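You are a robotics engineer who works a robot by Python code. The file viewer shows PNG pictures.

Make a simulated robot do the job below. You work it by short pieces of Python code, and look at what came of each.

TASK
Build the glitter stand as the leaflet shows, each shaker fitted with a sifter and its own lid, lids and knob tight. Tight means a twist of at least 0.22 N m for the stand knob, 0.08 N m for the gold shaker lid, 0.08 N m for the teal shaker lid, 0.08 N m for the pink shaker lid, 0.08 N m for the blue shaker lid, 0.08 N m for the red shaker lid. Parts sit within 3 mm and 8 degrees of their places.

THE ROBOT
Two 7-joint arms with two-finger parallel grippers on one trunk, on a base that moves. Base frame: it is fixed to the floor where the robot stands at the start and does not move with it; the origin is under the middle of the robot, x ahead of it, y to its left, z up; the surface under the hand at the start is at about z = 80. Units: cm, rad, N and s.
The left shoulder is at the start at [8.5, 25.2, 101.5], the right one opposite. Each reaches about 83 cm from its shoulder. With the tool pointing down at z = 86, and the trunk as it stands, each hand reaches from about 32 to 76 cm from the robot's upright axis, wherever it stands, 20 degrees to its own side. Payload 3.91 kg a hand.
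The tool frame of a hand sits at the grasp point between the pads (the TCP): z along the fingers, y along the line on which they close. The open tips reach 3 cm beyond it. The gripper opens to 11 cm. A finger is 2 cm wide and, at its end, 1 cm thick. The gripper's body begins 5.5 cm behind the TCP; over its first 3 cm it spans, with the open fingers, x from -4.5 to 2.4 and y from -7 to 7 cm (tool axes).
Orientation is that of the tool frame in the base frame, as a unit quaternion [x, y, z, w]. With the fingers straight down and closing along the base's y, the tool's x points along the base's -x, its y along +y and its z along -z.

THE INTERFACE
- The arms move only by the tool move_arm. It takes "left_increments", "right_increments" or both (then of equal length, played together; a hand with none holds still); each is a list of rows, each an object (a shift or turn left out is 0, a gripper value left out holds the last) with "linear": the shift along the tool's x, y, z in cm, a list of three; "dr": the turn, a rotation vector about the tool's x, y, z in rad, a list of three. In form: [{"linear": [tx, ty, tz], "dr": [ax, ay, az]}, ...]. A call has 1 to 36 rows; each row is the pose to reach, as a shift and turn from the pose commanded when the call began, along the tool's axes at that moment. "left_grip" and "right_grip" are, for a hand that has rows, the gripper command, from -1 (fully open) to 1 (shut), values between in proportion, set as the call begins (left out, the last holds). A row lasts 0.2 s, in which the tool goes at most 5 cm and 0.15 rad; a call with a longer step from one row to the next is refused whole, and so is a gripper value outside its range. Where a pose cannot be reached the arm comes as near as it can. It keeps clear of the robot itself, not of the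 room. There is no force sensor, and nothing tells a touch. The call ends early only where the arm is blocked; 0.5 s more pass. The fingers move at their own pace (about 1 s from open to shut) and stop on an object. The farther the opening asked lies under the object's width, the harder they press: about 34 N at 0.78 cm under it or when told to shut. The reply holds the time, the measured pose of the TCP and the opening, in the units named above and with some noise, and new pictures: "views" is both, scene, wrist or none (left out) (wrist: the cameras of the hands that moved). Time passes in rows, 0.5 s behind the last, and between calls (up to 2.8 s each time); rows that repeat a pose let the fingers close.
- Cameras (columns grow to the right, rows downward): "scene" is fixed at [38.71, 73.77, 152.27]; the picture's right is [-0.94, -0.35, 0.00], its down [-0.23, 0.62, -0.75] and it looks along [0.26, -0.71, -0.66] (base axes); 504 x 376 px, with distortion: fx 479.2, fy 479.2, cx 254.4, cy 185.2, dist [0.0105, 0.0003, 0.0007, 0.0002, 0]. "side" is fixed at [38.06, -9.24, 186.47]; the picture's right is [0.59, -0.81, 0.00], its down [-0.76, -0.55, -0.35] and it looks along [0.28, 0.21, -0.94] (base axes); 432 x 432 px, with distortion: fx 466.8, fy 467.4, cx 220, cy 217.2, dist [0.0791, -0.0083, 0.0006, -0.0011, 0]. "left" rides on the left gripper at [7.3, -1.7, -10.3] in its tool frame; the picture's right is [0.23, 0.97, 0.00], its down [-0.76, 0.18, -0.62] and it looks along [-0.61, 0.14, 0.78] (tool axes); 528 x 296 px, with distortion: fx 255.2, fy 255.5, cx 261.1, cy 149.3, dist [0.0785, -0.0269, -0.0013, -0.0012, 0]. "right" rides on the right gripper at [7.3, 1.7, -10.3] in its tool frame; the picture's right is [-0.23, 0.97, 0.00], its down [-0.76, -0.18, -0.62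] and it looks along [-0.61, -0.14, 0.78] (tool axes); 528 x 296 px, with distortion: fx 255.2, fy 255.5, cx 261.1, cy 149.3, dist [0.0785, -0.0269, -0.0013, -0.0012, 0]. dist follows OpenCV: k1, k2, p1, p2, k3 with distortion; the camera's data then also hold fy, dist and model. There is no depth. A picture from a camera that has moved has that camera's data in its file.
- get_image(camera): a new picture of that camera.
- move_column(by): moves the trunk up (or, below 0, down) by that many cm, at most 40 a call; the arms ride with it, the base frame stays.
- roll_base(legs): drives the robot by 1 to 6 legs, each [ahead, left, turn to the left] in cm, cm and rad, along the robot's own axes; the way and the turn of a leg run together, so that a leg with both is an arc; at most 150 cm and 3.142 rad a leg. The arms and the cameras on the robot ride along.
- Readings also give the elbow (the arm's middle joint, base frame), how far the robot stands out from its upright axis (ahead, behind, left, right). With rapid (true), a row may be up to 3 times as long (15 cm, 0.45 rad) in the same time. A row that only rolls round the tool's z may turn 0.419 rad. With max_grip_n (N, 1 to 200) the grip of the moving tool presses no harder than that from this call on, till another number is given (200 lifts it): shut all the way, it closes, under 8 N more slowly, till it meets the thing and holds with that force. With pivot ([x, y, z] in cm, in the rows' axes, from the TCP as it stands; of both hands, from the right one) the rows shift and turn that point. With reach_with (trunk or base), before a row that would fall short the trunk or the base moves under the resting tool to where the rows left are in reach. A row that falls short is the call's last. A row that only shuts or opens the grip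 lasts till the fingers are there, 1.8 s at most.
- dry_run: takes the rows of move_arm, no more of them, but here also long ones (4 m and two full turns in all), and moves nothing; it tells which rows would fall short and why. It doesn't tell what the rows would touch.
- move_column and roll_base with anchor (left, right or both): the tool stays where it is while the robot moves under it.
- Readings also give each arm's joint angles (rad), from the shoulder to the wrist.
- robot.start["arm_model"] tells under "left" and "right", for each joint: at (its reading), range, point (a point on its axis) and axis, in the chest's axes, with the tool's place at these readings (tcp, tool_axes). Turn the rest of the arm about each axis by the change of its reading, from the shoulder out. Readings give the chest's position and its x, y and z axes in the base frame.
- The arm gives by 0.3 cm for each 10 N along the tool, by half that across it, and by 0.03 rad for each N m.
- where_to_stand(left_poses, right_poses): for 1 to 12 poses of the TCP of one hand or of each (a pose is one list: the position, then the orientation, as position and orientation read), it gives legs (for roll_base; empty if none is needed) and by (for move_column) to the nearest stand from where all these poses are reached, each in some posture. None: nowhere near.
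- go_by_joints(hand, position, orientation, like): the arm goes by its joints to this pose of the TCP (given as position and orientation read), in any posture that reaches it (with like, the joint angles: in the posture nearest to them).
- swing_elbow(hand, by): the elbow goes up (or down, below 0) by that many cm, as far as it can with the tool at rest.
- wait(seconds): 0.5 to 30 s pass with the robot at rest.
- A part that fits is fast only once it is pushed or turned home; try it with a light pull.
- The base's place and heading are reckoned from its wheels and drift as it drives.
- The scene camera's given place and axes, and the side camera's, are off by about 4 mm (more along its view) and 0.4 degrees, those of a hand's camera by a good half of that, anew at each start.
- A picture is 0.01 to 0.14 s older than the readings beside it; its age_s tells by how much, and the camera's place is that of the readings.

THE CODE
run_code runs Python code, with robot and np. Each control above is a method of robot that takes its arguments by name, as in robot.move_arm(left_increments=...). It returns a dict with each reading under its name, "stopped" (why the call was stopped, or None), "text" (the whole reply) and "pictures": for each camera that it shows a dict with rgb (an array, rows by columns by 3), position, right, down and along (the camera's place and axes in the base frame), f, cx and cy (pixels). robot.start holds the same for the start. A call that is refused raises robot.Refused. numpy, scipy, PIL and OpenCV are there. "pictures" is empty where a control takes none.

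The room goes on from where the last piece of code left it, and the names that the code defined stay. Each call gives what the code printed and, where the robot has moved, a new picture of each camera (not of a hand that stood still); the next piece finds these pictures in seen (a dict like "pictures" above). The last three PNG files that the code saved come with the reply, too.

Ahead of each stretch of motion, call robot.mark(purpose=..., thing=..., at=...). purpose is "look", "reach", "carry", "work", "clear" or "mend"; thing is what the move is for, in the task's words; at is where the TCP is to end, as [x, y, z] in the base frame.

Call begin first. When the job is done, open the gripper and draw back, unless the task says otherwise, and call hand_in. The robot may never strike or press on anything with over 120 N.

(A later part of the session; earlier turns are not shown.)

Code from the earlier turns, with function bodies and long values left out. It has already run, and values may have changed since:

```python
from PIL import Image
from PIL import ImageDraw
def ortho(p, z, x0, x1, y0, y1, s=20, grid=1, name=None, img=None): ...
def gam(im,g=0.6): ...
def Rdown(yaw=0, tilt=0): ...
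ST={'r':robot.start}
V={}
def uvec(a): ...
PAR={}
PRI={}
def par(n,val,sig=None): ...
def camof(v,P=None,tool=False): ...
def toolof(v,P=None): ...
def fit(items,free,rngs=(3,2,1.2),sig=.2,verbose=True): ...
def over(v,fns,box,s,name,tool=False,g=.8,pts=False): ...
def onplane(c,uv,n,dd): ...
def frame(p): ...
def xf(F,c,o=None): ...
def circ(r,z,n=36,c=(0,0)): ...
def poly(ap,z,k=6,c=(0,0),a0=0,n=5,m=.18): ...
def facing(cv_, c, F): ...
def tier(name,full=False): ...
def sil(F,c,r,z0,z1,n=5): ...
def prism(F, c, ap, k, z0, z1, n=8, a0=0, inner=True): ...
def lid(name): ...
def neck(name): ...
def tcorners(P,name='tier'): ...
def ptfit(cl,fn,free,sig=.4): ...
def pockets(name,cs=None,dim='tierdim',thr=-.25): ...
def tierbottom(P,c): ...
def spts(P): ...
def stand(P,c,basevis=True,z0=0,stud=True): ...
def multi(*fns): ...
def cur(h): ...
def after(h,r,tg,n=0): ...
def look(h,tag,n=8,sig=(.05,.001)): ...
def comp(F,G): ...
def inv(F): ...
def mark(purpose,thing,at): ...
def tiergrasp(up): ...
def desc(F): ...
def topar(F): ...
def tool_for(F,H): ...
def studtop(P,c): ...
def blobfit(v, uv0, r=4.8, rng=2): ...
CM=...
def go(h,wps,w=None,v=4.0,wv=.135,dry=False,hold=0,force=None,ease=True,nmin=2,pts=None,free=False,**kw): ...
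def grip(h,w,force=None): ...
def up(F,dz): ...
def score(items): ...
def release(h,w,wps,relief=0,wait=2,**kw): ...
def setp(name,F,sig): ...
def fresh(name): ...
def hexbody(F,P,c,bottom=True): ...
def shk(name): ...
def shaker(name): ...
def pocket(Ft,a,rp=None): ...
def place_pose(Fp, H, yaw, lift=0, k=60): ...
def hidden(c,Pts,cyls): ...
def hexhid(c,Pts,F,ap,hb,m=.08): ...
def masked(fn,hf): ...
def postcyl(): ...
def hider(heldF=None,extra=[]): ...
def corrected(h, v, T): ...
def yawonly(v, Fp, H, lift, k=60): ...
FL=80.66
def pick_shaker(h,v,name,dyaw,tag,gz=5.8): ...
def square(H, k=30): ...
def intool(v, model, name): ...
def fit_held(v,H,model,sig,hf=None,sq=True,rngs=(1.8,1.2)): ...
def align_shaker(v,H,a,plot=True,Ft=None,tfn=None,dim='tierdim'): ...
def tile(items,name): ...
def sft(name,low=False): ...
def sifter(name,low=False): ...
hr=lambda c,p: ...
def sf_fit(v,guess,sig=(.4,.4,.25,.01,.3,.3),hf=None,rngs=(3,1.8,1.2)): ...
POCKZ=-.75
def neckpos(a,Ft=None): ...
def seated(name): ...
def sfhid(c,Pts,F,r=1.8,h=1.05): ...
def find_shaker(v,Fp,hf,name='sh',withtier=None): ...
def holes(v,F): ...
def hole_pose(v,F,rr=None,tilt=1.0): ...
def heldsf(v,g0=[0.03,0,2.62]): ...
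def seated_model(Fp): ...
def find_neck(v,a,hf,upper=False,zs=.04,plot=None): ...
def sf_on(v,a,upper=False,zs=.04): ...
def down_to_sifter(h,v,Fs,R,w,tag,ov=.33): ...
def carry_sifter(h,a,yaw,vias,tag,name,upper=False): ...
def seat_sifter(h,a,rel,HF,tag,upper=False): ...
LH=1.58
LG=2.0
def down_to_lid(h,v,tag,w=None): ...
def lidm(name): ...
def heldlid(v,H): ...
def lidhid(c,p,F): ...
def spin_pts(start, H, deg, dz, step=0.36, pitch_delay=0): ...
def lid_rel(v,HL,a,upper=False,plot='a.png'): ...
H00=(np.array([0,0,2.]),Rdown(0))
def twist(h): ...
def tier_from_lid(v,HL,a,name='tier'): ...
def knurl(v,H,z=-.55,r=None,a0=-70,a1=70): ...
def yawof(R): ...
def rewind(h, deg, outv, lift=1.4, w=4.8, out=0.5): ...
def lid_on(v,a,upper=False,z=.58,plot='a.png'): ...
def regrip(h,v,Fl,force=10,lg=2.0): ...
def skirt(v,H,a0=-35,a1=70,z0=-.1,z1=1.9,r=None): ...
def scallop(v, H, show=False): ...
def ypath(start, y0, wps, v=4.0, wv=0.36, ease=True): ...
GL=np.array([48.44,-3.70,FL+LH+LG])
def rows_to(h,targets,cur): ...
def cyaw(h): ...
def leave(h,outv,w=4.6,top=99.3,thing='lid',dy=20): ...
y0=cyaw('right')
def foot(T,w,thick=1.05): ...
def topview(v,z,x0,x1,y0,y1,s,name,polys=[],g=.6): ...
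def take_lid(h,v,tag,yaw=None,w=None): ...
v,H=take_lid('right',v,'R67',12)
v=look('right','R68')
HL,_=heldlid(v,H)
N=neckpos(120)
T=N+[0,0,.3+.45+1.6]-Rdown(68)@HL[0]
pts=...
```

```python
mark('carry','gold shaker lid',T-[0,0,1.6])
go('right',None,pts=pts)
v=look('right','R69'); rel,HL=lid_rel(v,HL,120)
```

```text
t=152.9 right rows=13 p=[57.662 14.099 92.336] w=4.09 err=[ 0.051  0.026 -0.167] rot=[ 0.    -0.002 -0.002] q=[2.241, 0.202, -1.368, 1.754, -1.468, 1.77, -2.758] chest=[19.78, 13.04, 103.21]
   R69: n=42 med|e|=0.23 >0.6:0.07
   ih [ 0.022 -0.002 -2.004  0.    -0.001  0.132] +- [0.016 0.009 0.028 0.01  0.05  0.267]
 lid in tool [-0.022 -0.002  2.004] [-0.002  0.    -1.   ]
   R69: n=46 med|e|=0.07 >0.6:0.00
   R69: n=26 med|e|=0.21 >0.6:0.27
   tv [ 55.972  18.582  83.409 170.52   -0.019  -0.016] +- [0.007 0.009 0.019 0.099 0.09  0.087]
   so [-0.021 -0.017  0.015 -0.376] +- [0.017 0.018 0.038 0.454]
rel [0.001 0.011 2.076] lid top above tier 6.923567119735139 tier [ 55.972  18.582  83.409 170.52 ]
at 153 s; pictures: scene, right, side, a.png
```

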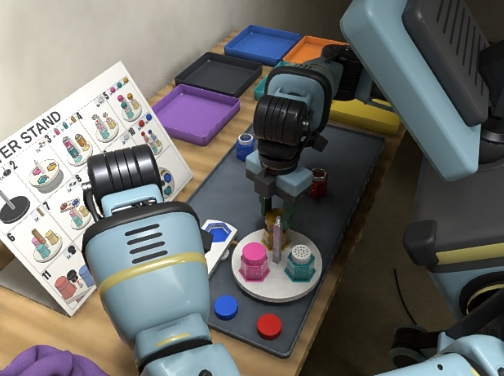

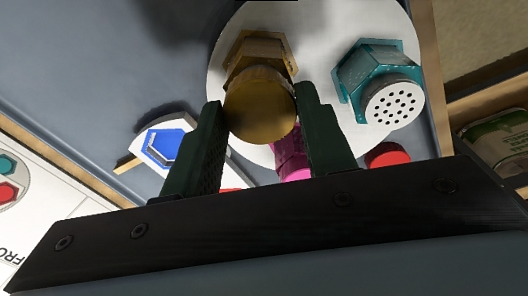

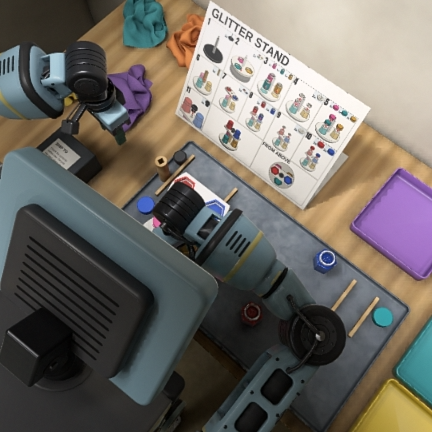

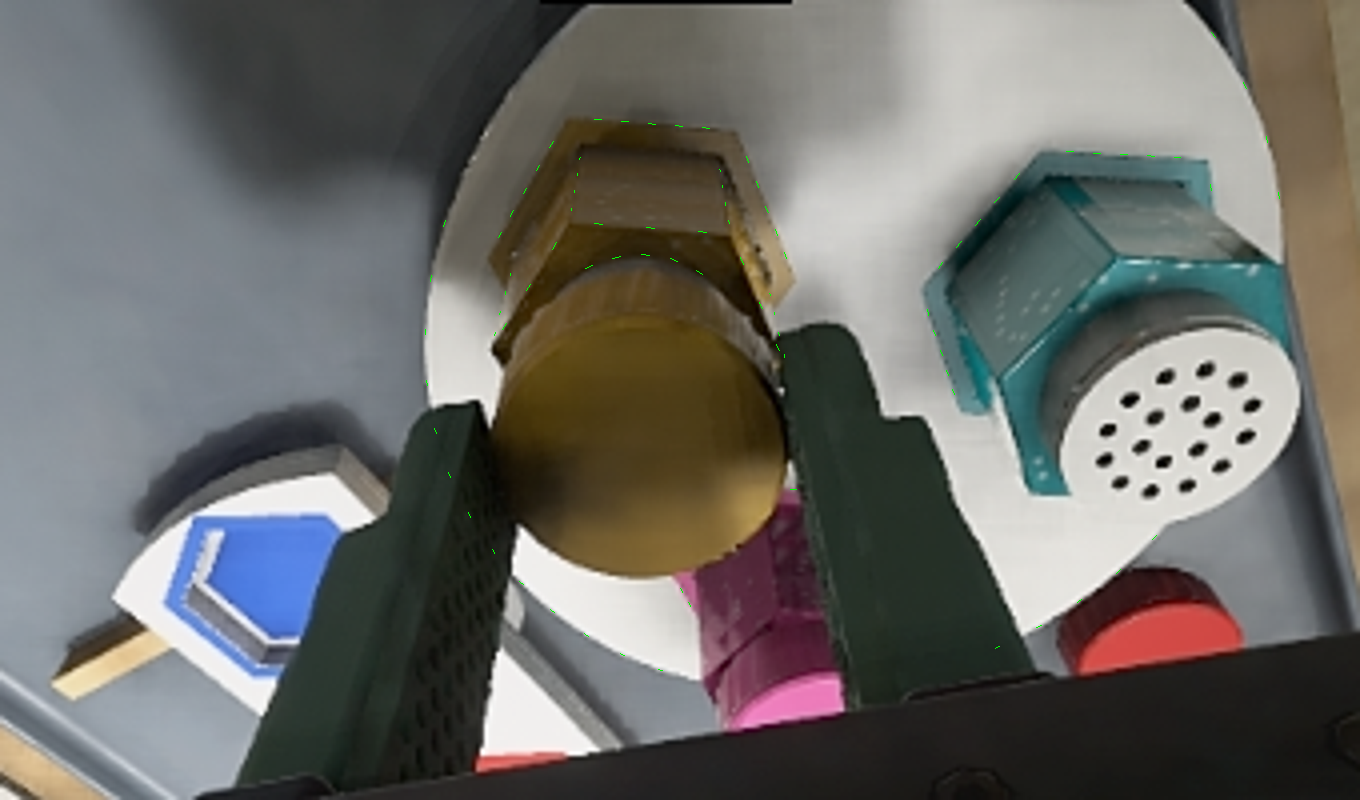

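```python
def set_lid(h,rel,tag,a,upper=False):
    assert np.abs(rel[:2]).max()<.3 and 1.8<rel[2]<2.7
    P0=CM[h][0]; T1=(P0-[rel[0],rel[1],max(0,rel[2]-1.98)],CM[h][1]); T2=(P0-[rel[0],rel[1],rel[2]-.74],CM[h][1])
    go(h,[T1+(.2,),T2+(.4,)],ease=False)
    v=look(h,tag); return lid_rel(v,HL,a,upper)
rel,HL=set_lid('right',rel,'R70',120)
```

```text
t=154.0 right rows=4 p=[57.701 14.117 91.14 ] w=4.09 err=[ 0.091  0.056 -0.027] rot=[ 0.    -0.004 -0.003] q=[2.238, 0.208, -1.398, 1.763, -1.477, 1.74, -2.758] chest=[19.71, 13.05, 103.09]
   R70: n=46 med|e|=0.15 >0.6:0.04
   ih [ 0.038 -0.007 -2.025 -0.    -0.     0.142] +- [0.014 0.007 0.026 0.01  0.05  0.255]
 lid in tool [-0.038 -0.007  2.025] [-0.002  0.    -1.   ]
   R70: n=47 med|e|=0.09 >0.6:0.00
   R70: n=18 med|e|=0.30 >0.6:0.17
   tv [ 55.984  18.566  83.394 170.51   -0.009   0.009] +- [0.006 0.009 0.018 0.089 0.09  0.085]
   so [-0.021 -0.027  0.011 -0.788] +- [0.021 0.022 0.039 0.488]
rel [0.039 0.051 0.878] lid top above tier 5.7199045064497085 tier [ 55.984  18.566  83.394 170.51 ]
at 154 s; pictures: scene, right, side, a.png
```

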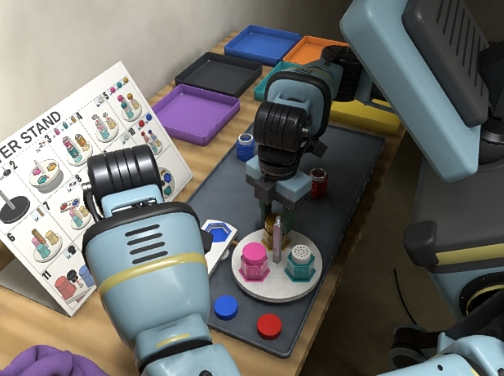

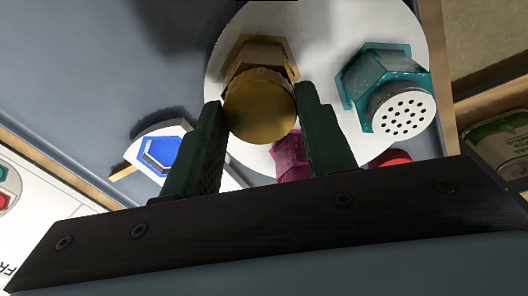

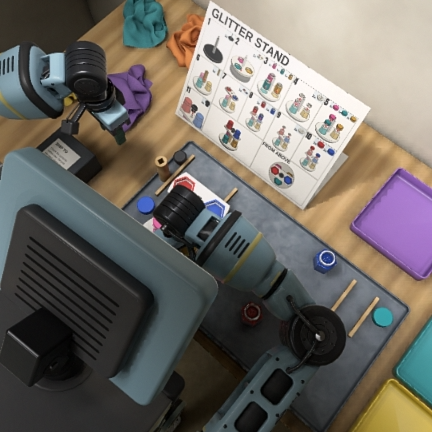

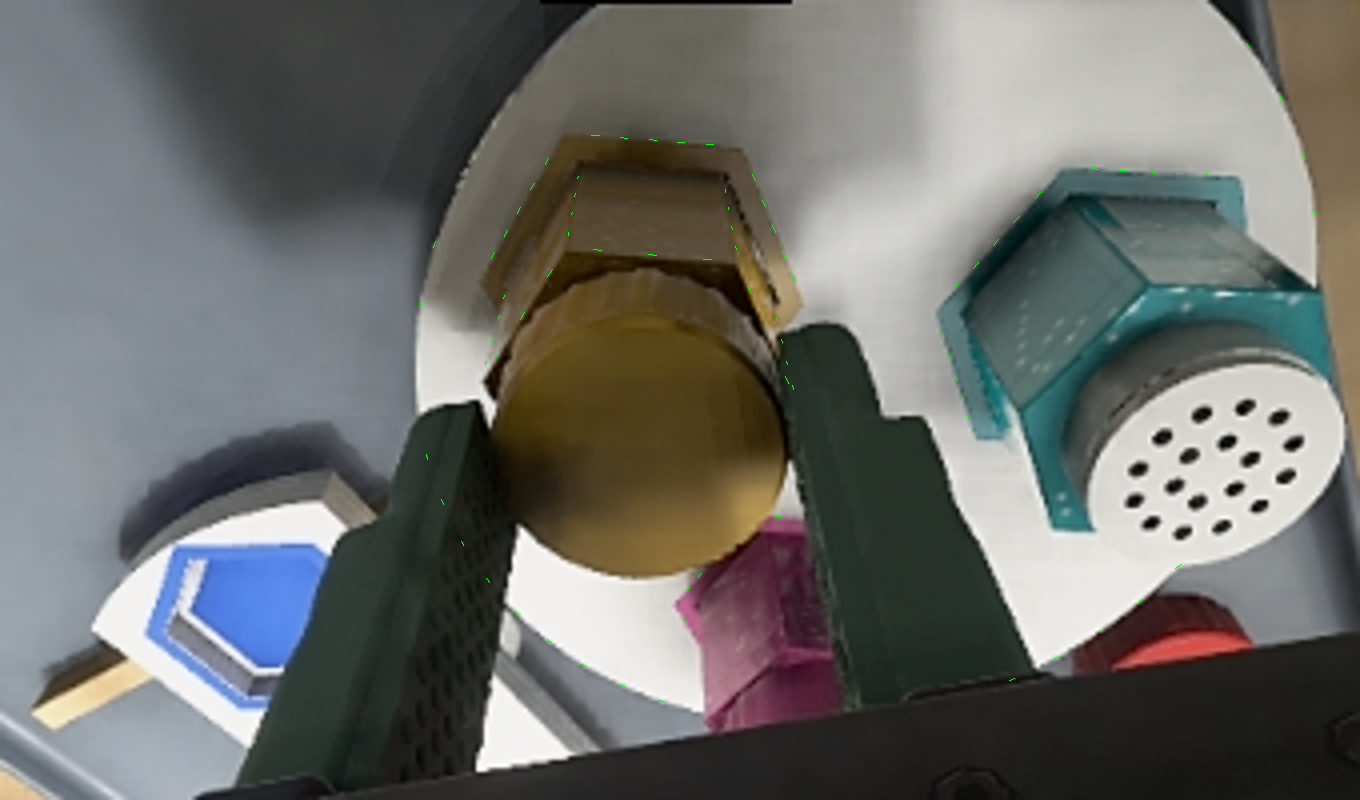

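```python
pts=spin_pts(CM['right'],H00,331,-.23,step=.36)
t=go('right',None,pts=pts,dry=True); assert 'every row is in reach' in t
mark('work','gold shaker lid',pts[-1][0])
go('right',None,pts=pts,rapid=True)
print('twist',twist('right'))
v=look('right','R71'); rel,HL=lid_rel(v,HL,120)
print(scallop(V['R70'],HL[0]),scallop(v,HL[0]))
```

```text
18 rows: every row is in reach
t=158.0 right rows=18 p=[57.664 14.093 90.845] w=4.09 err=[ 0.054  0.031 -0.092] rot=[ 0.003 -0.001 -0.001] q=[2.522, 0.215, -1.707, 1.768, -1.251, 1.447, 2.958] chest=[19.8, 13.02, 102.94]
twist -0.0007745284126374517
   R71: n=48 med|e|=0.11 >0.6:0.04
   ih [ 0.032 -0.008 -1.998  0.    -0.002  0.051] +- [0.013 0.007 0.026 0.01  0.05  0.242]
 lid in tool [-0.032 -0.008  1.998] [-0.001  0.    -1.   ]
   R71: n=34 med|e|=0.09 >0.6:0.00
   R71: n=17 med|e|=0.14 >0.6:0.00
   tv [ 55.984  18.596  83.376 170.529  -0.026  -0.015] +- [0.008 0.009 0.024 0.107 0.096 0.091]
   so [ 0.011  0.012  0.004 -1.667] +- [0.017 0.022 0.038 0.468]
rel [0.019 0.032 0.635] lid top above tier 5.471493574970253 tier [ 55.984  18.596  83.376 170.529]
(1.4, 10.5) (0.9, 7.0)
at 158 s; pictures: scene, right, side, a.png
```

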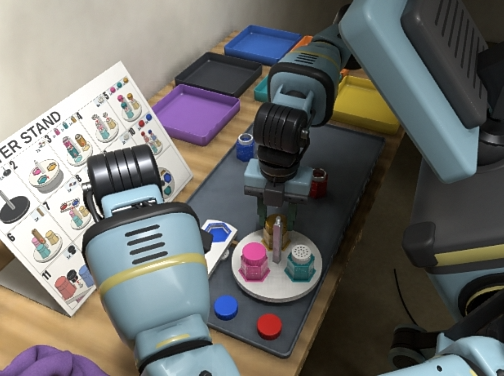

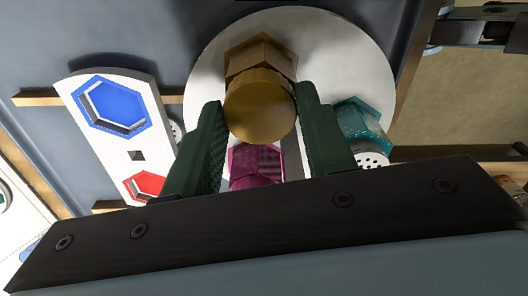

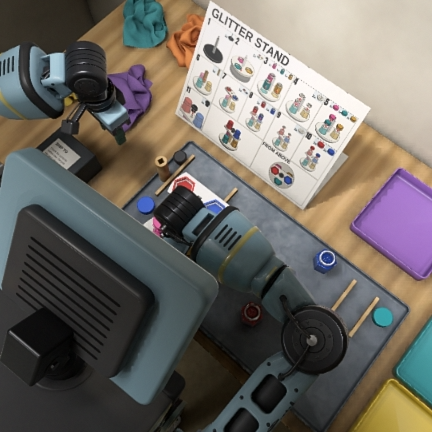

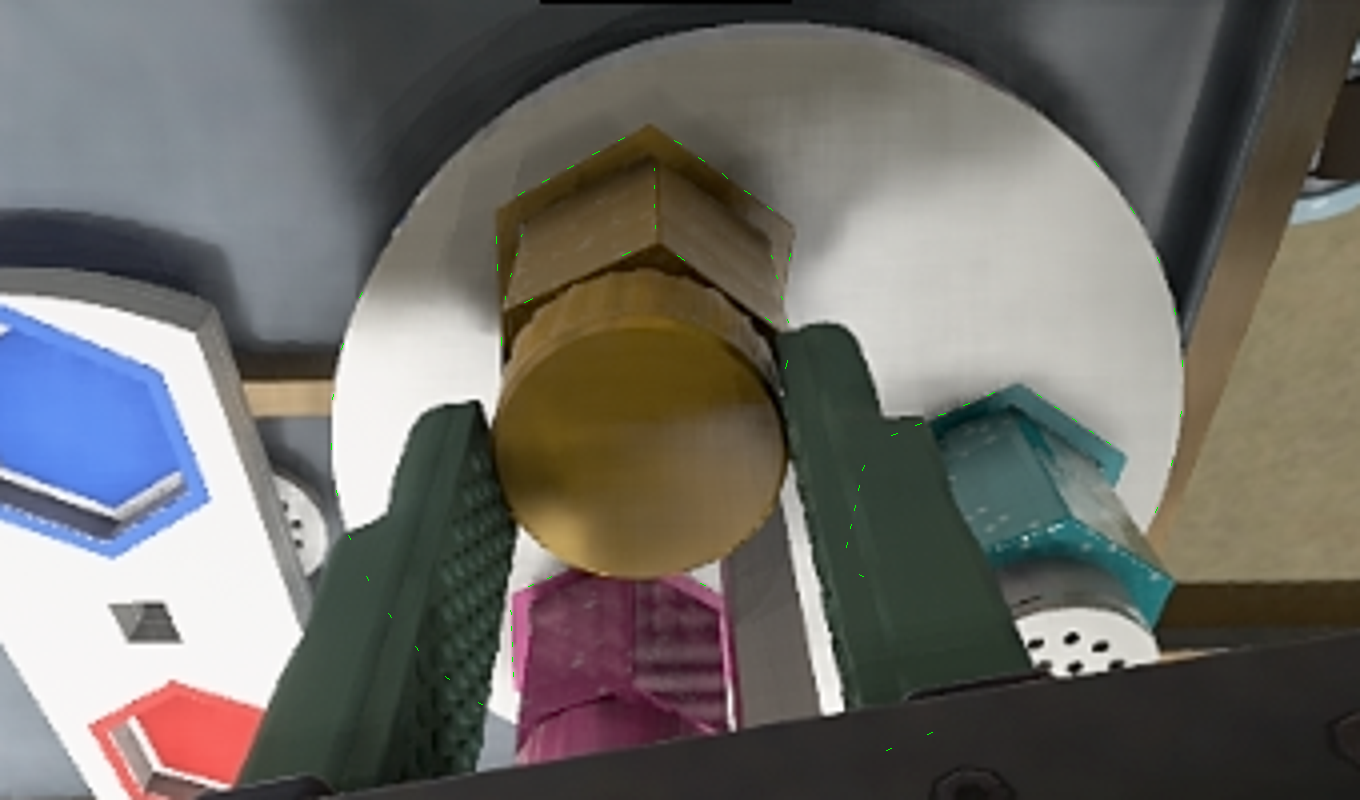

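```python
PAR['tier'][:]=[55.97,18.58,83.35,170.5,0,0]
def second_stroke(h,a,back,deg,tag,upper=False,thing='lid',outv=None,out=.5):
    global HL
    nm='utier' if upper else 'tier'
    mark('reach',thing,CM[h][0])
    rewind(h,back,uvec(PAR[nm][3]+a) if outv is None else outv,out=out)
    v=look(h,tag+'a'); Fl,H=lid_on(v,a,upper,.63)
    assert np.abs(H[0][:2]).max()<.3
    regrip(h,v,Fl); v=look(h,tag+'b'); HL,_=heldlid(v,(np.array([0,0,2.]),)); s0=scallop(v,HL[0])
    mark('work',thing,CM[h][0])
    go(h,None,pts=spin_pts(CM[h],H00,deg,-.06,step=.25),rapid=True); print('twist',twist(h))
    v=look(h,tag+'c'); HL,_=heldlid(v,HL); rel,HL=lid_rel(v,HL,a,upper); print('knurl phase',s0,scallop(v,HL[0]))
    return v
v=second_stroke('right',120,155,75,'R72',thing='gold shaker lid')
```

```text
t=160.9 right rows=11 p=[57.523 14.13  92.23 ] w=4.83 err=[-0.087  0.069 -0.107] rot=[-0.001  0.003  0.003] q=[2.342, 0.215, -1.482, 1.749, -1.384, 1.663, 0.29] chest=[19.72, 13.1, 103.33]
   R72a: n=56 med|e|=0.24 >0.6:0.12
   lv [57.58  14.268 89.113  0.    -0.058 -0.015] +- [0.013 0.015 0.035 0.01  0.264 0.28 ]
 lid in tool [0.155 0.021 3.116]
   R72a: n=28 med|e|=0.14 >0.6:0.00
   R72a: n=14 med|e|=0.50 >0.6:0.43
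   tv [ 55.777  18.595  83.335 170.603   0.007   0.001] +- [0.01  0.01  0.03  0.12  0.096 0.097]
   so [-0.021 -0.011  0.003 -1.005] +- [0.024 0.027 0.039 0.688]
rel [0.094 0.153 0.946] lid top above tier 5.778462694207647
t=161.8 right rows=3 p=[57.586 14.287 91.044] w=4.83 err=[-0.081  0.087 -0.177] rot=[-0.001  0.005 -0.002] q=[2.325, 0.213, -1.497, 1.754, -1.403, 1.648, 0.297] chest=[19.71, 13.09, 103.33]
t=163.1 right rows=1 p=[57.653 14.313 91.074] w=4.06 err=[-0.014  0.114 -0.146] rot=[-0.002  0.005 -0.002] q=[2.325, 0.213, -1.497, 1.752, -1.403, 1.649, 0.297] chest=[19.71, 13.09, 103.33]
   R72b: n=46 med|e|=0.32 >0.6:0.24
   ih [ 0.008  0.009 -1.973  0.     0.001 -0.399] +- [0.016 0.009 0.031 0.01  0.05  0.314]
 lid in tool [-0.008  0.009  1.973] [ 0.007 -0.    -1.   ]
t=164.9 right rows=7 p=[57.572 14.283 91.078] w=4.08 err=[-0.095  0.083 -0.082] rot=[-0.002  0.001  0.005] q=[2.41, 0.216, -1.58, 1.756, -1.339, 1.571, 1.585] chest=[19.77, 13.01, 103.07]
twist 0.005041816454578103
   R72c: n=42 med|e|=0.25 >0.6:0.10
   ih [ 0.098  0.02  -1.975  0.     0.003 -0.307] +- [0.018 0.01  0.033 0.01  0.05  0.304]
 lid in tool [-0.098  0.02   1.975] [ 0.005 -0.    -1.   ]
   R72c: n=42 med|e|=0.26 >0.6:0.12
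   ih [ 0.103  0.018 -1.981 -0.     0.003 -0.223] +- [0.017 0.01  0.03  0.01  0.05  0.257]
 lid in tool [-0.103  0.018  1.981] [ 0.004 -0.    -1.   ]
   R72c: n=46 med|e|=0.08 >0.6:0.00
   R72c: n=13 med|e|=0.34 >0.6:0.31
   tv [ 55.82   18.68   83.385 169.011  -0.011   0.017] +- [0.008 0.009 0.019 0.101 0.09  0.086]
   so [ 0.002  0.032 -0.001 -0.477] +- [0.032 0.021 0.04  0.622]
rel [0.09  0.149 0.884] lid top above tier 5.7129767834874485 tier [ 55.82   18.68   83.385 169.011]
knurl phase (4.0, 3.6) (11.2, 5.6)
at 165 s; pictures: scene, right, side, a.png
```

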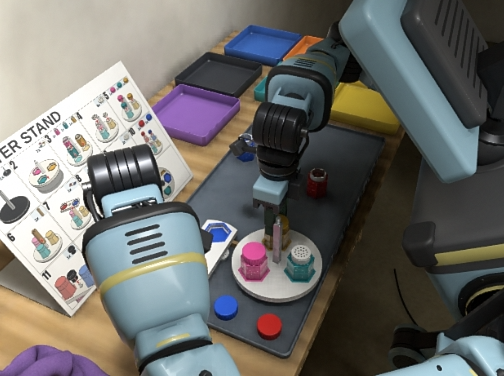

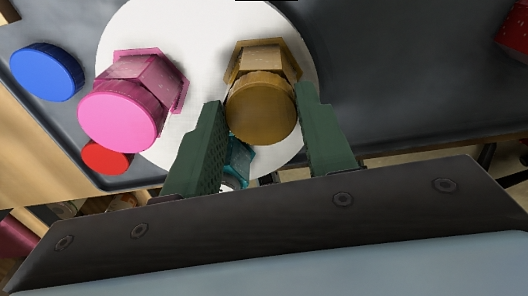

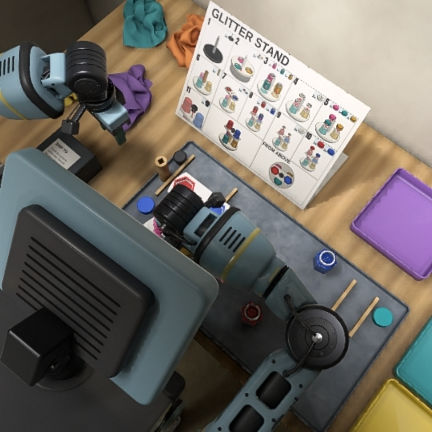

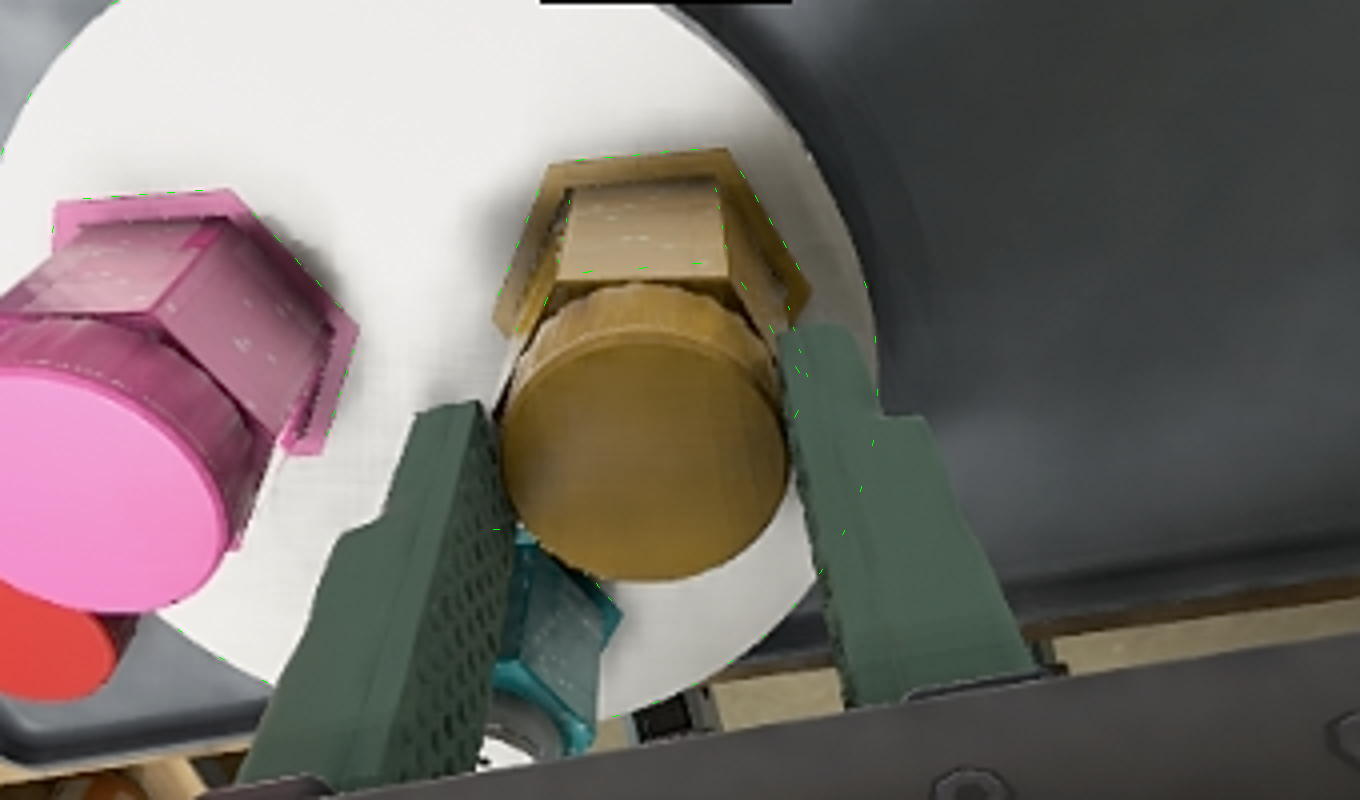

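```python
def capped_model(name):
    def fn(P,c):
        F=frame(P[name]); o=shk('_')({**P,'_':topar(F)},c); o=o[:6]+o[7:8]
        for k in o[:6]: k[2]['vis']=k[2]['vis']&(k[0][:,2]>F[0][2]+.9)
        Fl=comp(F,(np.array([0,0,P['shdim'][0]+P['lz'][0]]),np.eye(3)))
        for k in o: k[2]['vis']=k[2]['vis']&~lidhid(c,k[0],Fl)
        return o+lidm('_')({**P,'_':topar(Fl)},c)
    return fn
def check_seat(v,a,upper=False,plot='a.png',dz=0,box=(170,20,370,160)):
    nm='utier' if upper else 'tier'
    par('tv',PAR[nm],[.4,.4,.2,3,.1,.1] if not upper else [.4,.4,.2,3,.5,.5]); par('lz',[.62],[.1])
    ft=masked(tier('tv'),lambda c,p:hider()(c,p)|hexhid(c,p,pocket(frame(PAR['tv']),a),2.1,6.6,.2)) if not upper else masked(utier('tv'),lambda c,p:uhid(c,p,a)|hexhid(c,p,pocket(frame(PAR['tv']),a),2.1,6.6,.2))
    fit([(v,ft)],['tv'],(4,3,1.8,1.2),verbose=False)
    Fp=up(pocket(frame(PAR['tv']),a),POCKZ+.8); setp('cs',up(Fp,dz),[.1,.1,.3,3,3,3])
    fs=masked(capped_model('cs'),(lambda c,p:hidden(c,p,postcyl())) if not upper else (lambda c,p:np.zeros(len(p),bool)))
    fit([(v,fs)],['cs','lz'],(4,3,1.8,1.2)); print('  tier',PAR['tv'][:4],'shaker rel to pocket',topar(comp(inv(Fp),frame(PAR['cs']))))
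    if plot: over(v,[ft,fs],box,6,plot)
check_seat(V['R71'],120,plot=None)
check_seat(V['R72a'],120,plot='a.png',dz=.15)
check_seat(V['R72b'],120,plot='b.png',dz=.15)
PAR['tier'][:]=[55.85,18.65,83.35,169.1,0,0]
check_seat(V['R72c'],120,plot='c.png',dz=.15)
```

```text
R71: n=62 med|e|=0.13 >0.6:0.05
   cs [ 57.668  14.07   82.657 168.26   -0.429   0.027] +- [0.022 0.036 0.072 0.427 0.315 0.247]
   lz [0.637] +- [0.065]
  tier [ 55.983  18.598  83.378 170.556] shaker rel to pocket [-0.008  0.039  0.028 -2.296  0.413  0.032]
   R72a: n=70 med|e|=0.18 >0.6:0.14
   cs [ 57.443  14.108  82.614 166.726   0.153   0.103] +- [0.035 0.036 0.081 0.529 0.365 0.365]
   lz [0.647] +- [0.075]
  tier [ 55.776  18.594  83.337 170.578] shaker rel to pocket [ 0.018  0.001  0.027 -3.853 -0.135 -0.13 ]
   R72b: n=65 med|e|=0.19 >0.6:0.14
   cs [ 57.561  14.127  82.665 167.181  -0.12    0.157] +- [0.034 0.033 0.077 0.483 0.305 0.338]
   lz [0.671] +- [0.069]
  tier [ 55.877  18.641  83.329 170.512] shaker rel to pocket [-0.008  0.023  0.087 -3.33   0.148 -0.133]
   R72c: n=57 med|e|=0.16 >0.6:0.12
   cs [ 57.314  14.147  82.85  166.074  -0.941   1.18 ] +- [0.038 0.031 0.099 0.479 0.32  0.313]
   lz [0.617] +- [0.094]
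  tier [ 55.82   18.681  83.382 169.029] shaker rel to pocket [ 0.067  0.015  0.217 -2.955  1.138 -0.962]
at 165 s; pictures: a.png, b.png, c.png
```

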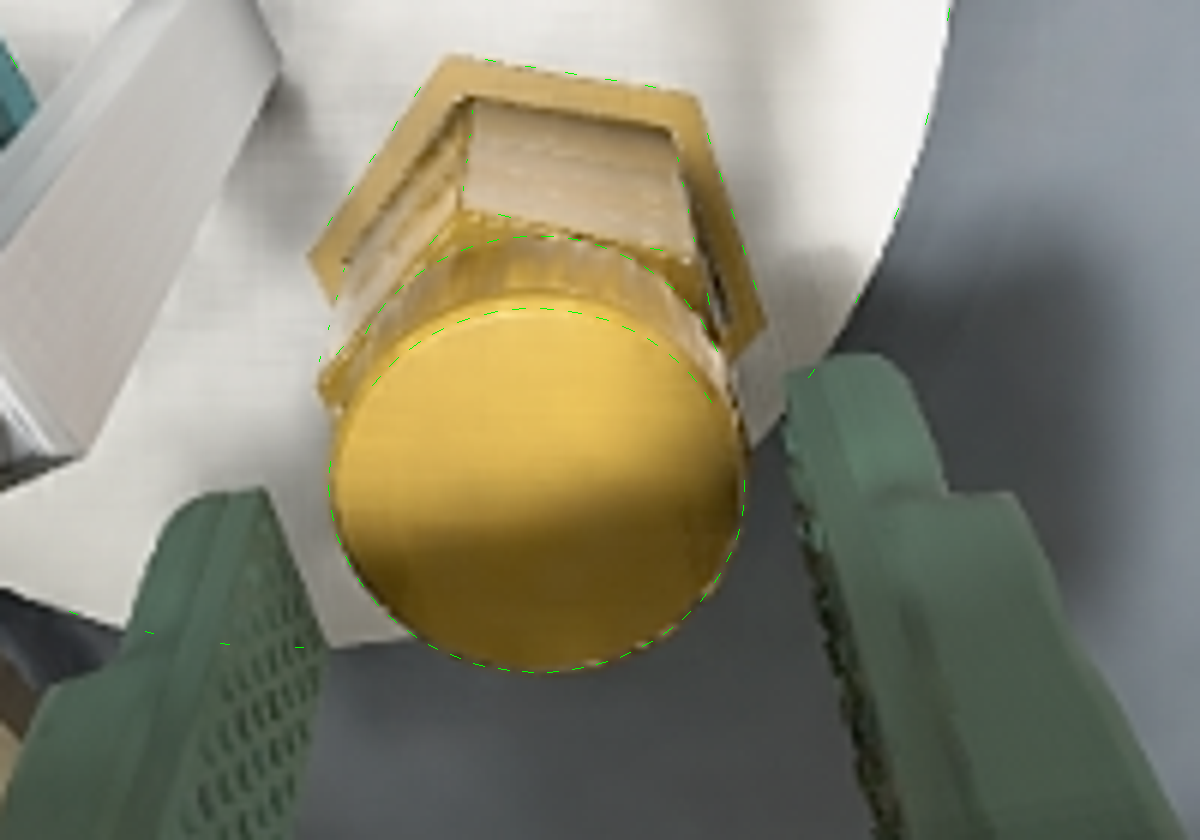

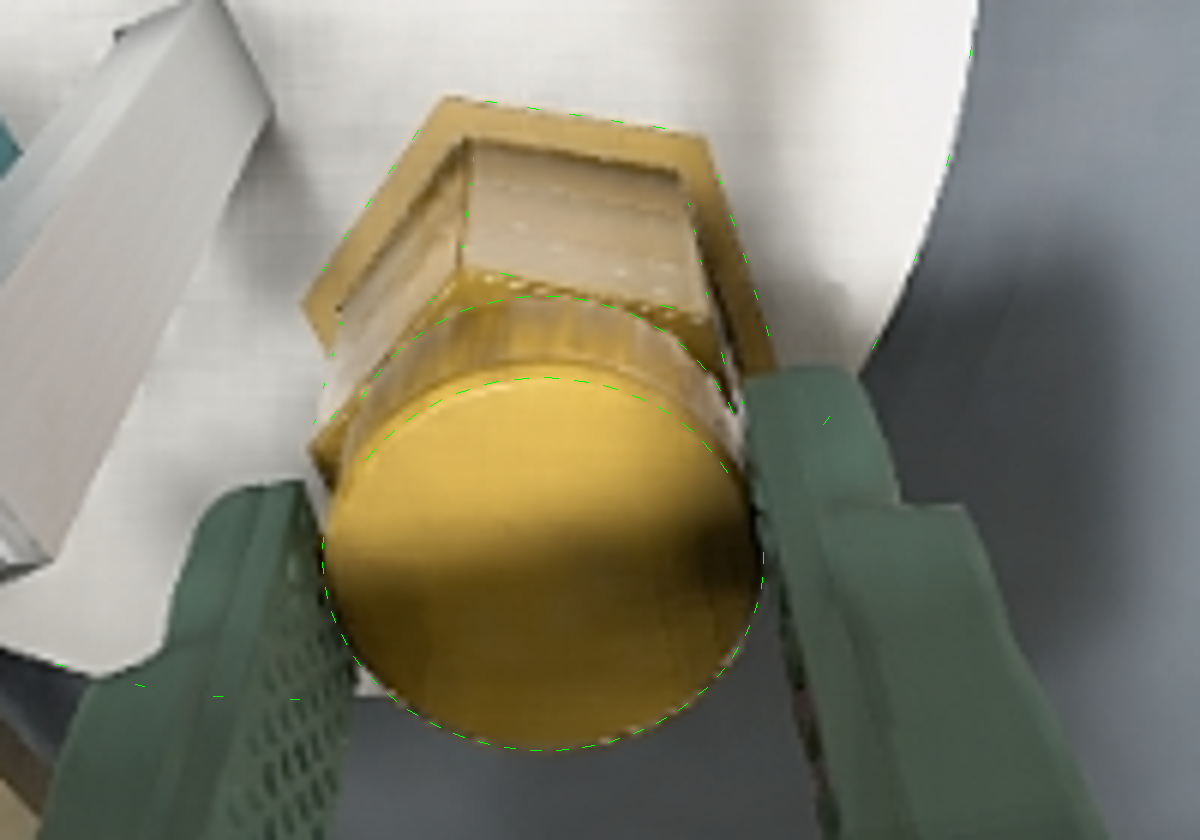

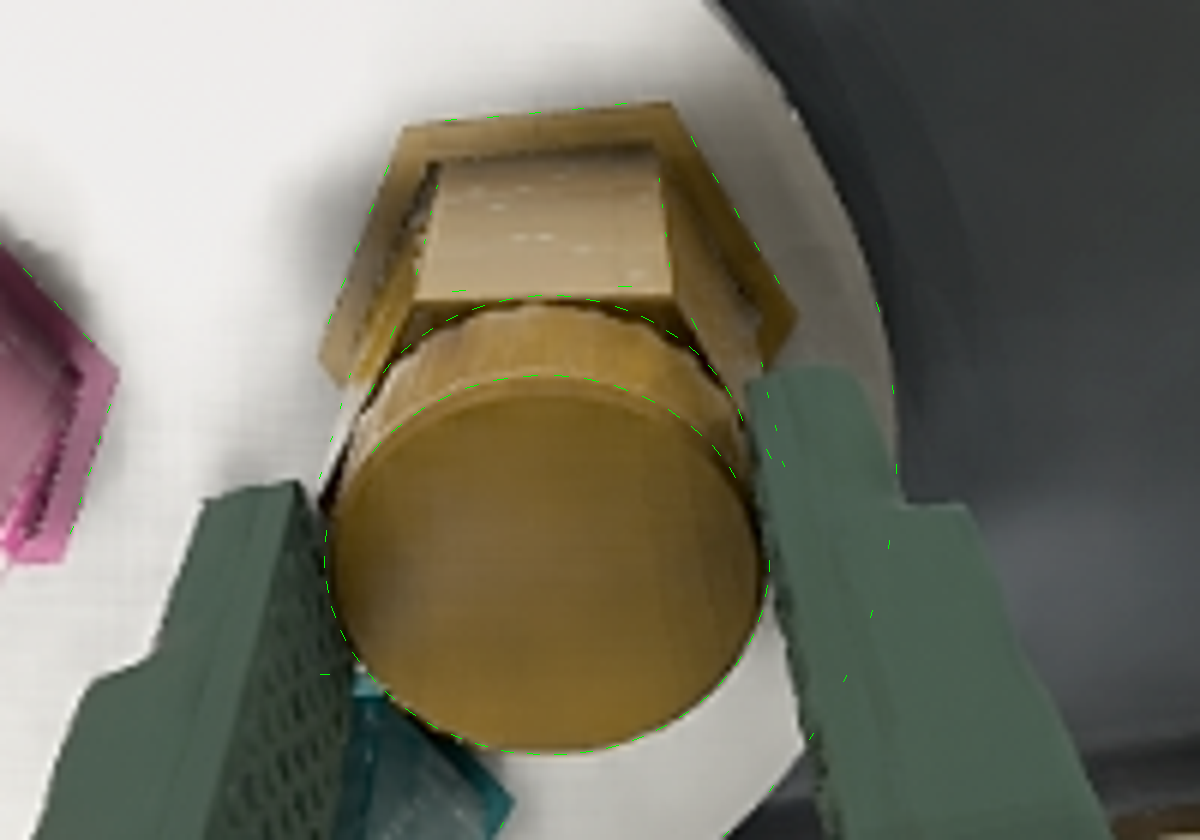

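```python
v=V['R72c']; Fp=up(pocket(frame(PAR['tv']),120),POCKZ+.8)
par('cs',[57.35,14.13,82.72,166,-2.2,2.],[.1,.1,.08,3,3,3]); par('lz',[.62],[.02])
fs=masked(capped_model('cs'),lambda c,p:hidden(c,p,postcyl()))
fit([(v,fs)],['cs','lz'],(2.5,1.8,1.2)); print(topar(comp(inv(Fp),frame(PAR['cs']))))
Fl=comp(frame(PAR['cs']),(np.array([0,0,5.58+.62]),np.eye(3))); print('lid',Fl[0],'in tool',comp(inv(toolof(v)),Fl)[0],'nominal',Fp[0]+[0,0,6.2],'tool',toolof(v)[0])
over(v,[fs],(170,20,370,160),6,'a.png')
```

```text
R72c: n=56 med|e|=0.25 >0.6:0.25
   cs [ 57.313  14.139  82.796 165.068  -2.072   1.265] +- [0.04  0.033 0.037 0.514 0.349 0.393]
   lz [0.625] +- [0.019]
[ 0.066  0.023  0.163 -3.961  2.265 -0.831]
lid [57.45  14.363 88.99 ] in tool [-0.123 -0.078  2.088] nominal [57.382 14.149 88.832] tool [57.572 14.283 91.078]
at 165 s; pictures: a.png
```

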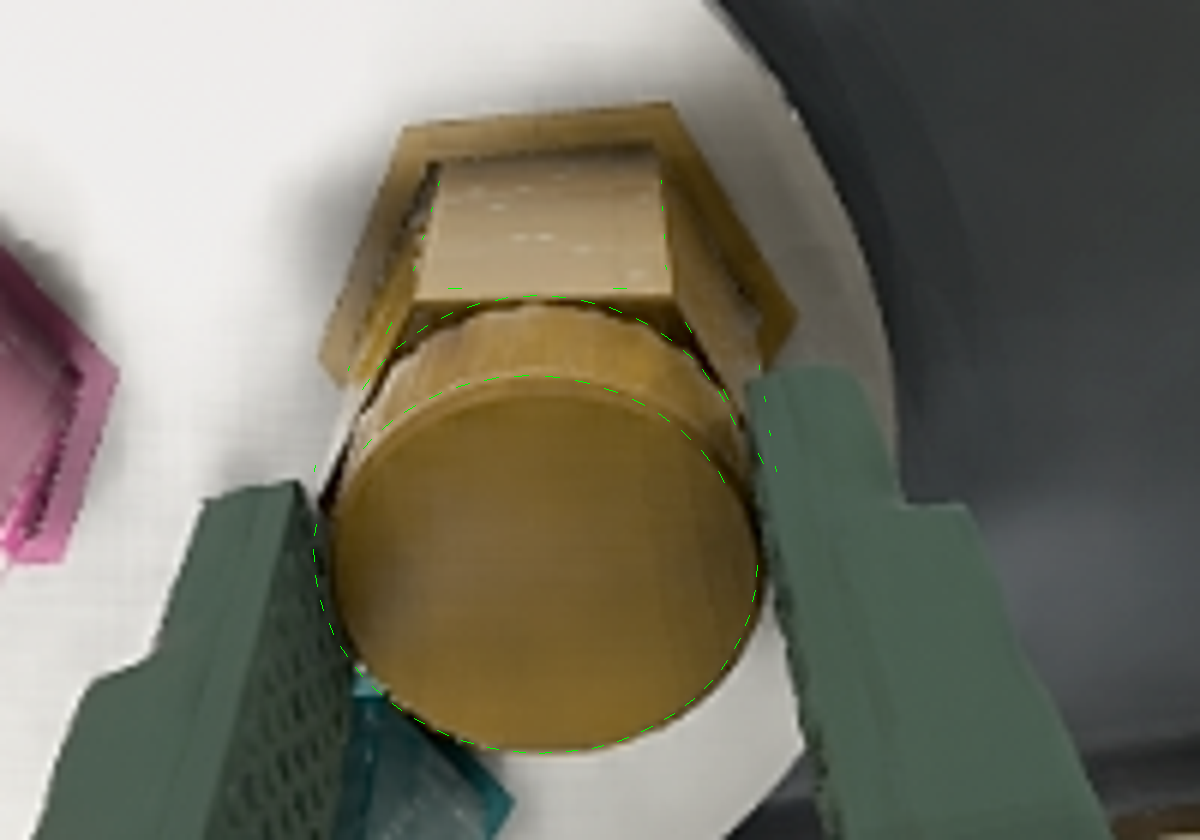

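```python
best=[]
for tl,zz in[(3,82.72),(4,82.75),(5,82.8)]:
    dv=np.array([.66,.75]) # tilt toward
    tdir=-toolof(v)[1][:2,0]
    par('cs',[57.38,14.15,zz,165.5,-tl*tdir[1],tl*tdir[0]],[.1,.1,.08,3,3,3]); par('lz',[.62],[.02])
    fit([(v,fs)],['cs','lz'],(1.3,1.2,1.2)); print(topar(comp(inv(Fp),frame(PAR['cs']))))
    Fl=comp(frame(PAR['cs']),(np.array([0,0,5.58+.62]),np.eye(3))); print('lid',Fl[0],'in tool',comp(inv(toolof(v)),Fl)[0],'nominal',Fp[0]+[0,0,6.2],'tool',toolof(v)[0])
    if tl==4: over(v,[fs],(170,20,370,160),6,'a.png')
```

```text
R72c: n=49 med|e|=0.30 >0.6:0.33
   cs [ 57.42   14.078  82.725 167.885  -1.346  -2.52 ] +- [0.053 0.032 0.039 0.484 0.348 0.548]
   lz [0.62] +- [0.019]
[-0.051  0.063  0.093 -1.144  0.832  2.747]
lid [57.148 14.223 88.917] in tool [-0.418  0.076  2.162] nominal [57.382 14.149 88.832] tool [57.572 14.283 91.078]
   R72c: n=35 med|e|=0.22 >0.6:0.29
   cs [ 57.477  14.218  82.658 165.479   0.468  -5.831] +- [0.063 0.034 0.05  0.603 0.383 0.654]
   lz [0.615] +- [0.019]
[-0.08  -0.086  0.025 -3.551 -1.579  5.653]
lid [56.848 14.168 88.825] in tool [-0.715  0.146  2.254] nominal [57.382 14.149 88.832] tool [57.572 14.283 91.078]
   R72c: n=33 med|e|=0.44 >0.6:0.30
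   cs [ 57.369  14.189  82.82  167.092   0.422  -4.787] +- [0.071 0.039 0.049 0.679 0.436 0.737]
   lz [0.621] +- [0.019]
[ 0.021 -0.036  0.187 -1.938 -1.335  4.636]
lid [56.851 14.143 88.998] in tool [-0.711  0.17   2.081] nominal [57.382 14.149 88.832] tool [57.572 14.283 91.078]
at 165 s; pictures: a.png
```

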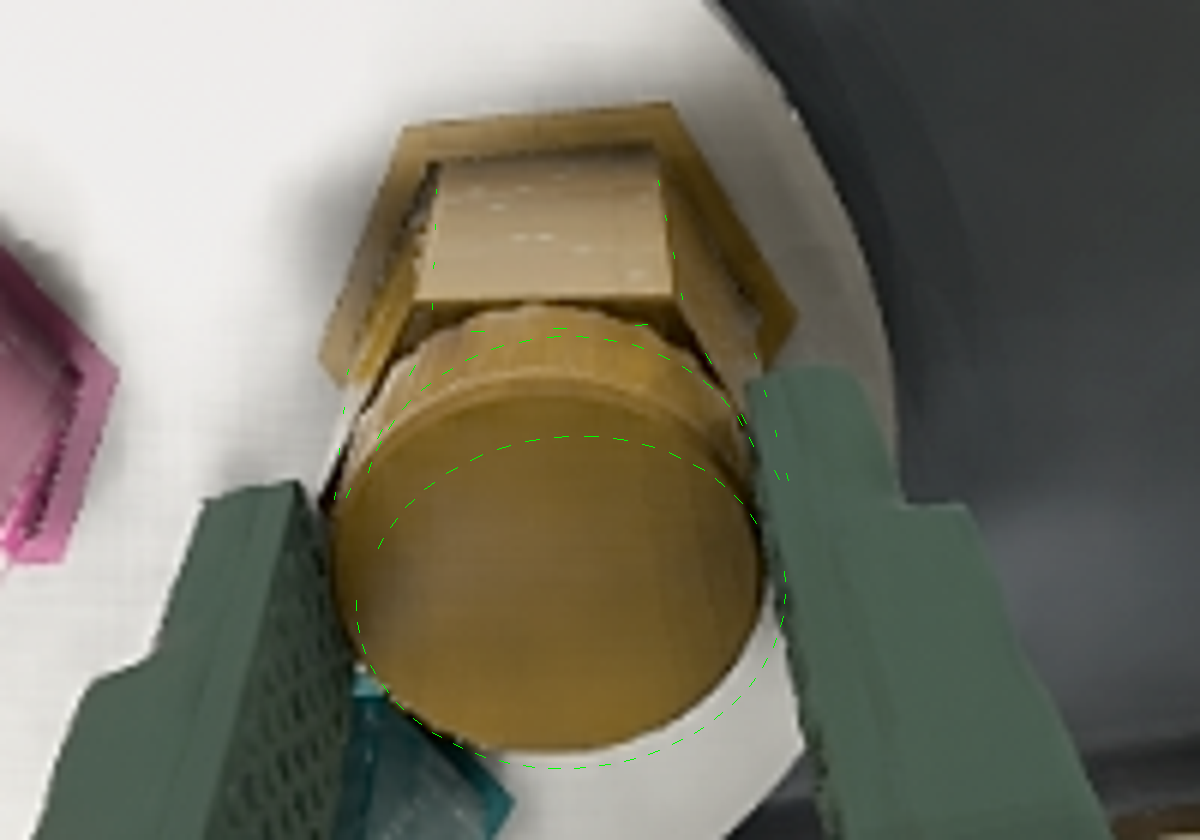

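```python
par('cs',[57.36,14.16,82.68,165.5,-1.3,-.9],[.1,.1,.08,3,3,3]); par('lz',[.62],[.02])
fit([(v,fs)],['cs','lz'],(1.3,1.2,1.2)); print(topar(comp(inv(Fp),frame(PAR['cs']))))
Fl=comp(frame(PAR['cs']),(np.array([0,0,5.58+.62]),np.eye(3))); print('lid',Fl[0],'in tool',comp(inv(toolof(v)),Fl)[0],'nominal',Fp[0]+[0,0,6.2],'tool',toolof(v)[0])
over(v,[fs],(170,20,370,160),6,'a.png')
```

```text
R72c: n=65 med|e|=0.11 >0.6:0.02
   cs [ 57.397  14.129  82.694 165.926  -1.638  -1.275] +- [0.034 0.026 0.032 0.392 0.272 0.3  ]
   lz [0.624] +- [0.019]
[-0.018  0.017  0.061 -3.104  1.355  1.581]
lid [57.259 14.306 88.89 ] in tool [-0.311 -0.012  2.189] nominal [57.382 14.149 88.832] tool [57.572 14.283 91.078]
at 165 s; pictures: a.png
```

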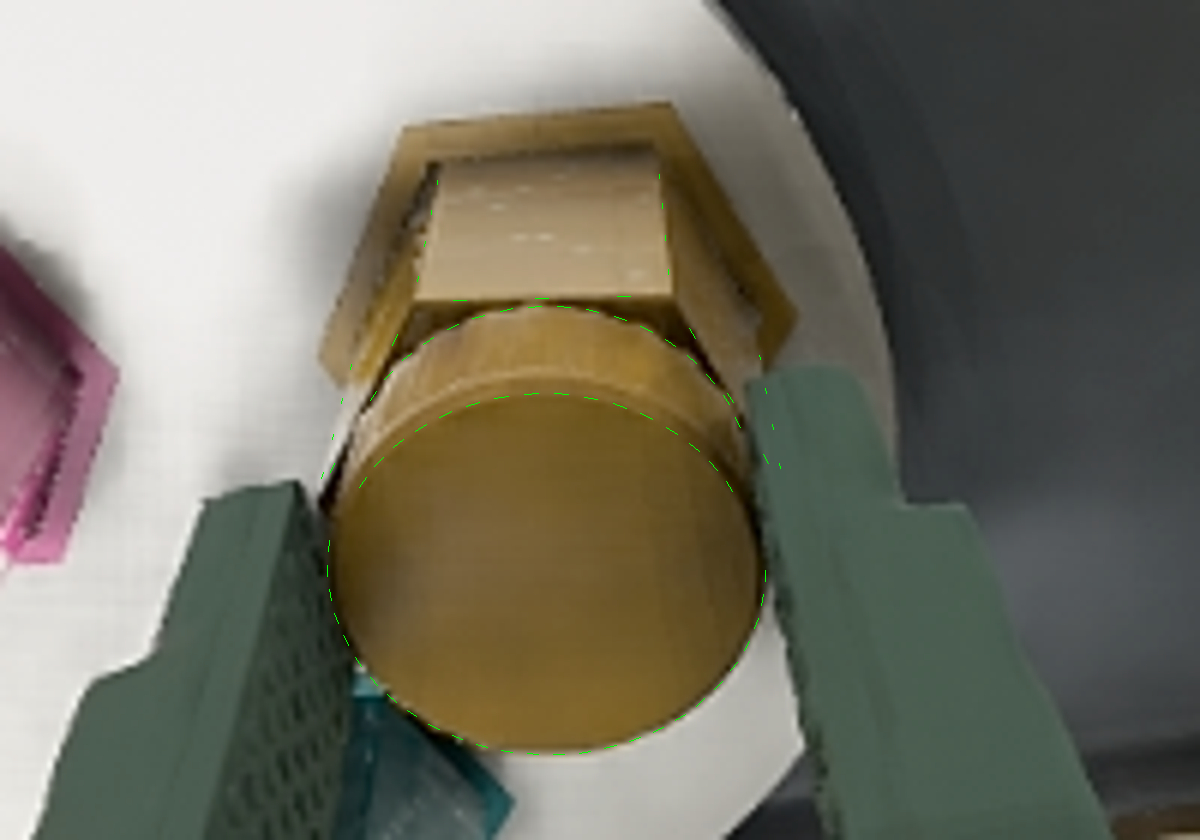

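```python
HL=(np.array([-.31,-.01,2.19]),H00[1]); print(scallop(V['R72c'],HL[0]))
st=(CM['right'][0]+[.12,-.16,-.12],CM['right'][1])
go('right',None,pts=[st,st]+spin_pts(st,HL,7,0,step=.1),w=0,force=20,rapid=True)
print('twist',twist('right'))
v=look('right','R73'); PAR['tier'][3]=168; check_seat(v,120)
Fl=comp(frame(PAR['cs']),(np.array([0,0,5.58+.62]),np.eye(3))); H=comp(inv(toolof(v)),Fl); print(H[0],scallop(v,H[0]))
```

```text
(10.8, 7.9)
t=166.1 right rows=5 p=[57.842 14.146 91.003] w=4.11 err=[ 0.06   0.144 -0.037] rot=[0.004 0.004 0.012] q=[2.412, 0.223, -1.585, 1.759, -1.335, 1.562, 1.695] chest=[19.75, 13.05, 103.07]
twist 0.011653661494752336
   R73: n=50 med|e|=0.17 >0.6:0.12
   cs [ 57.608  14.11   82.836 166.134  -0.25    1.093] +- [0.043 0.045 0.083 0.739 0.432 0.335]
   lz [0.645] +- [0.073]
  tier [ 56.044  18.651  83.36  168.894] shaker rel to pocket [-0.012  0.003  0.226 -2.759  0.45  -1.013]
[-0.105  0.035  1.968] (3.8, 2.5)
at 166 s; pictures: scene, right, side, a.png
```

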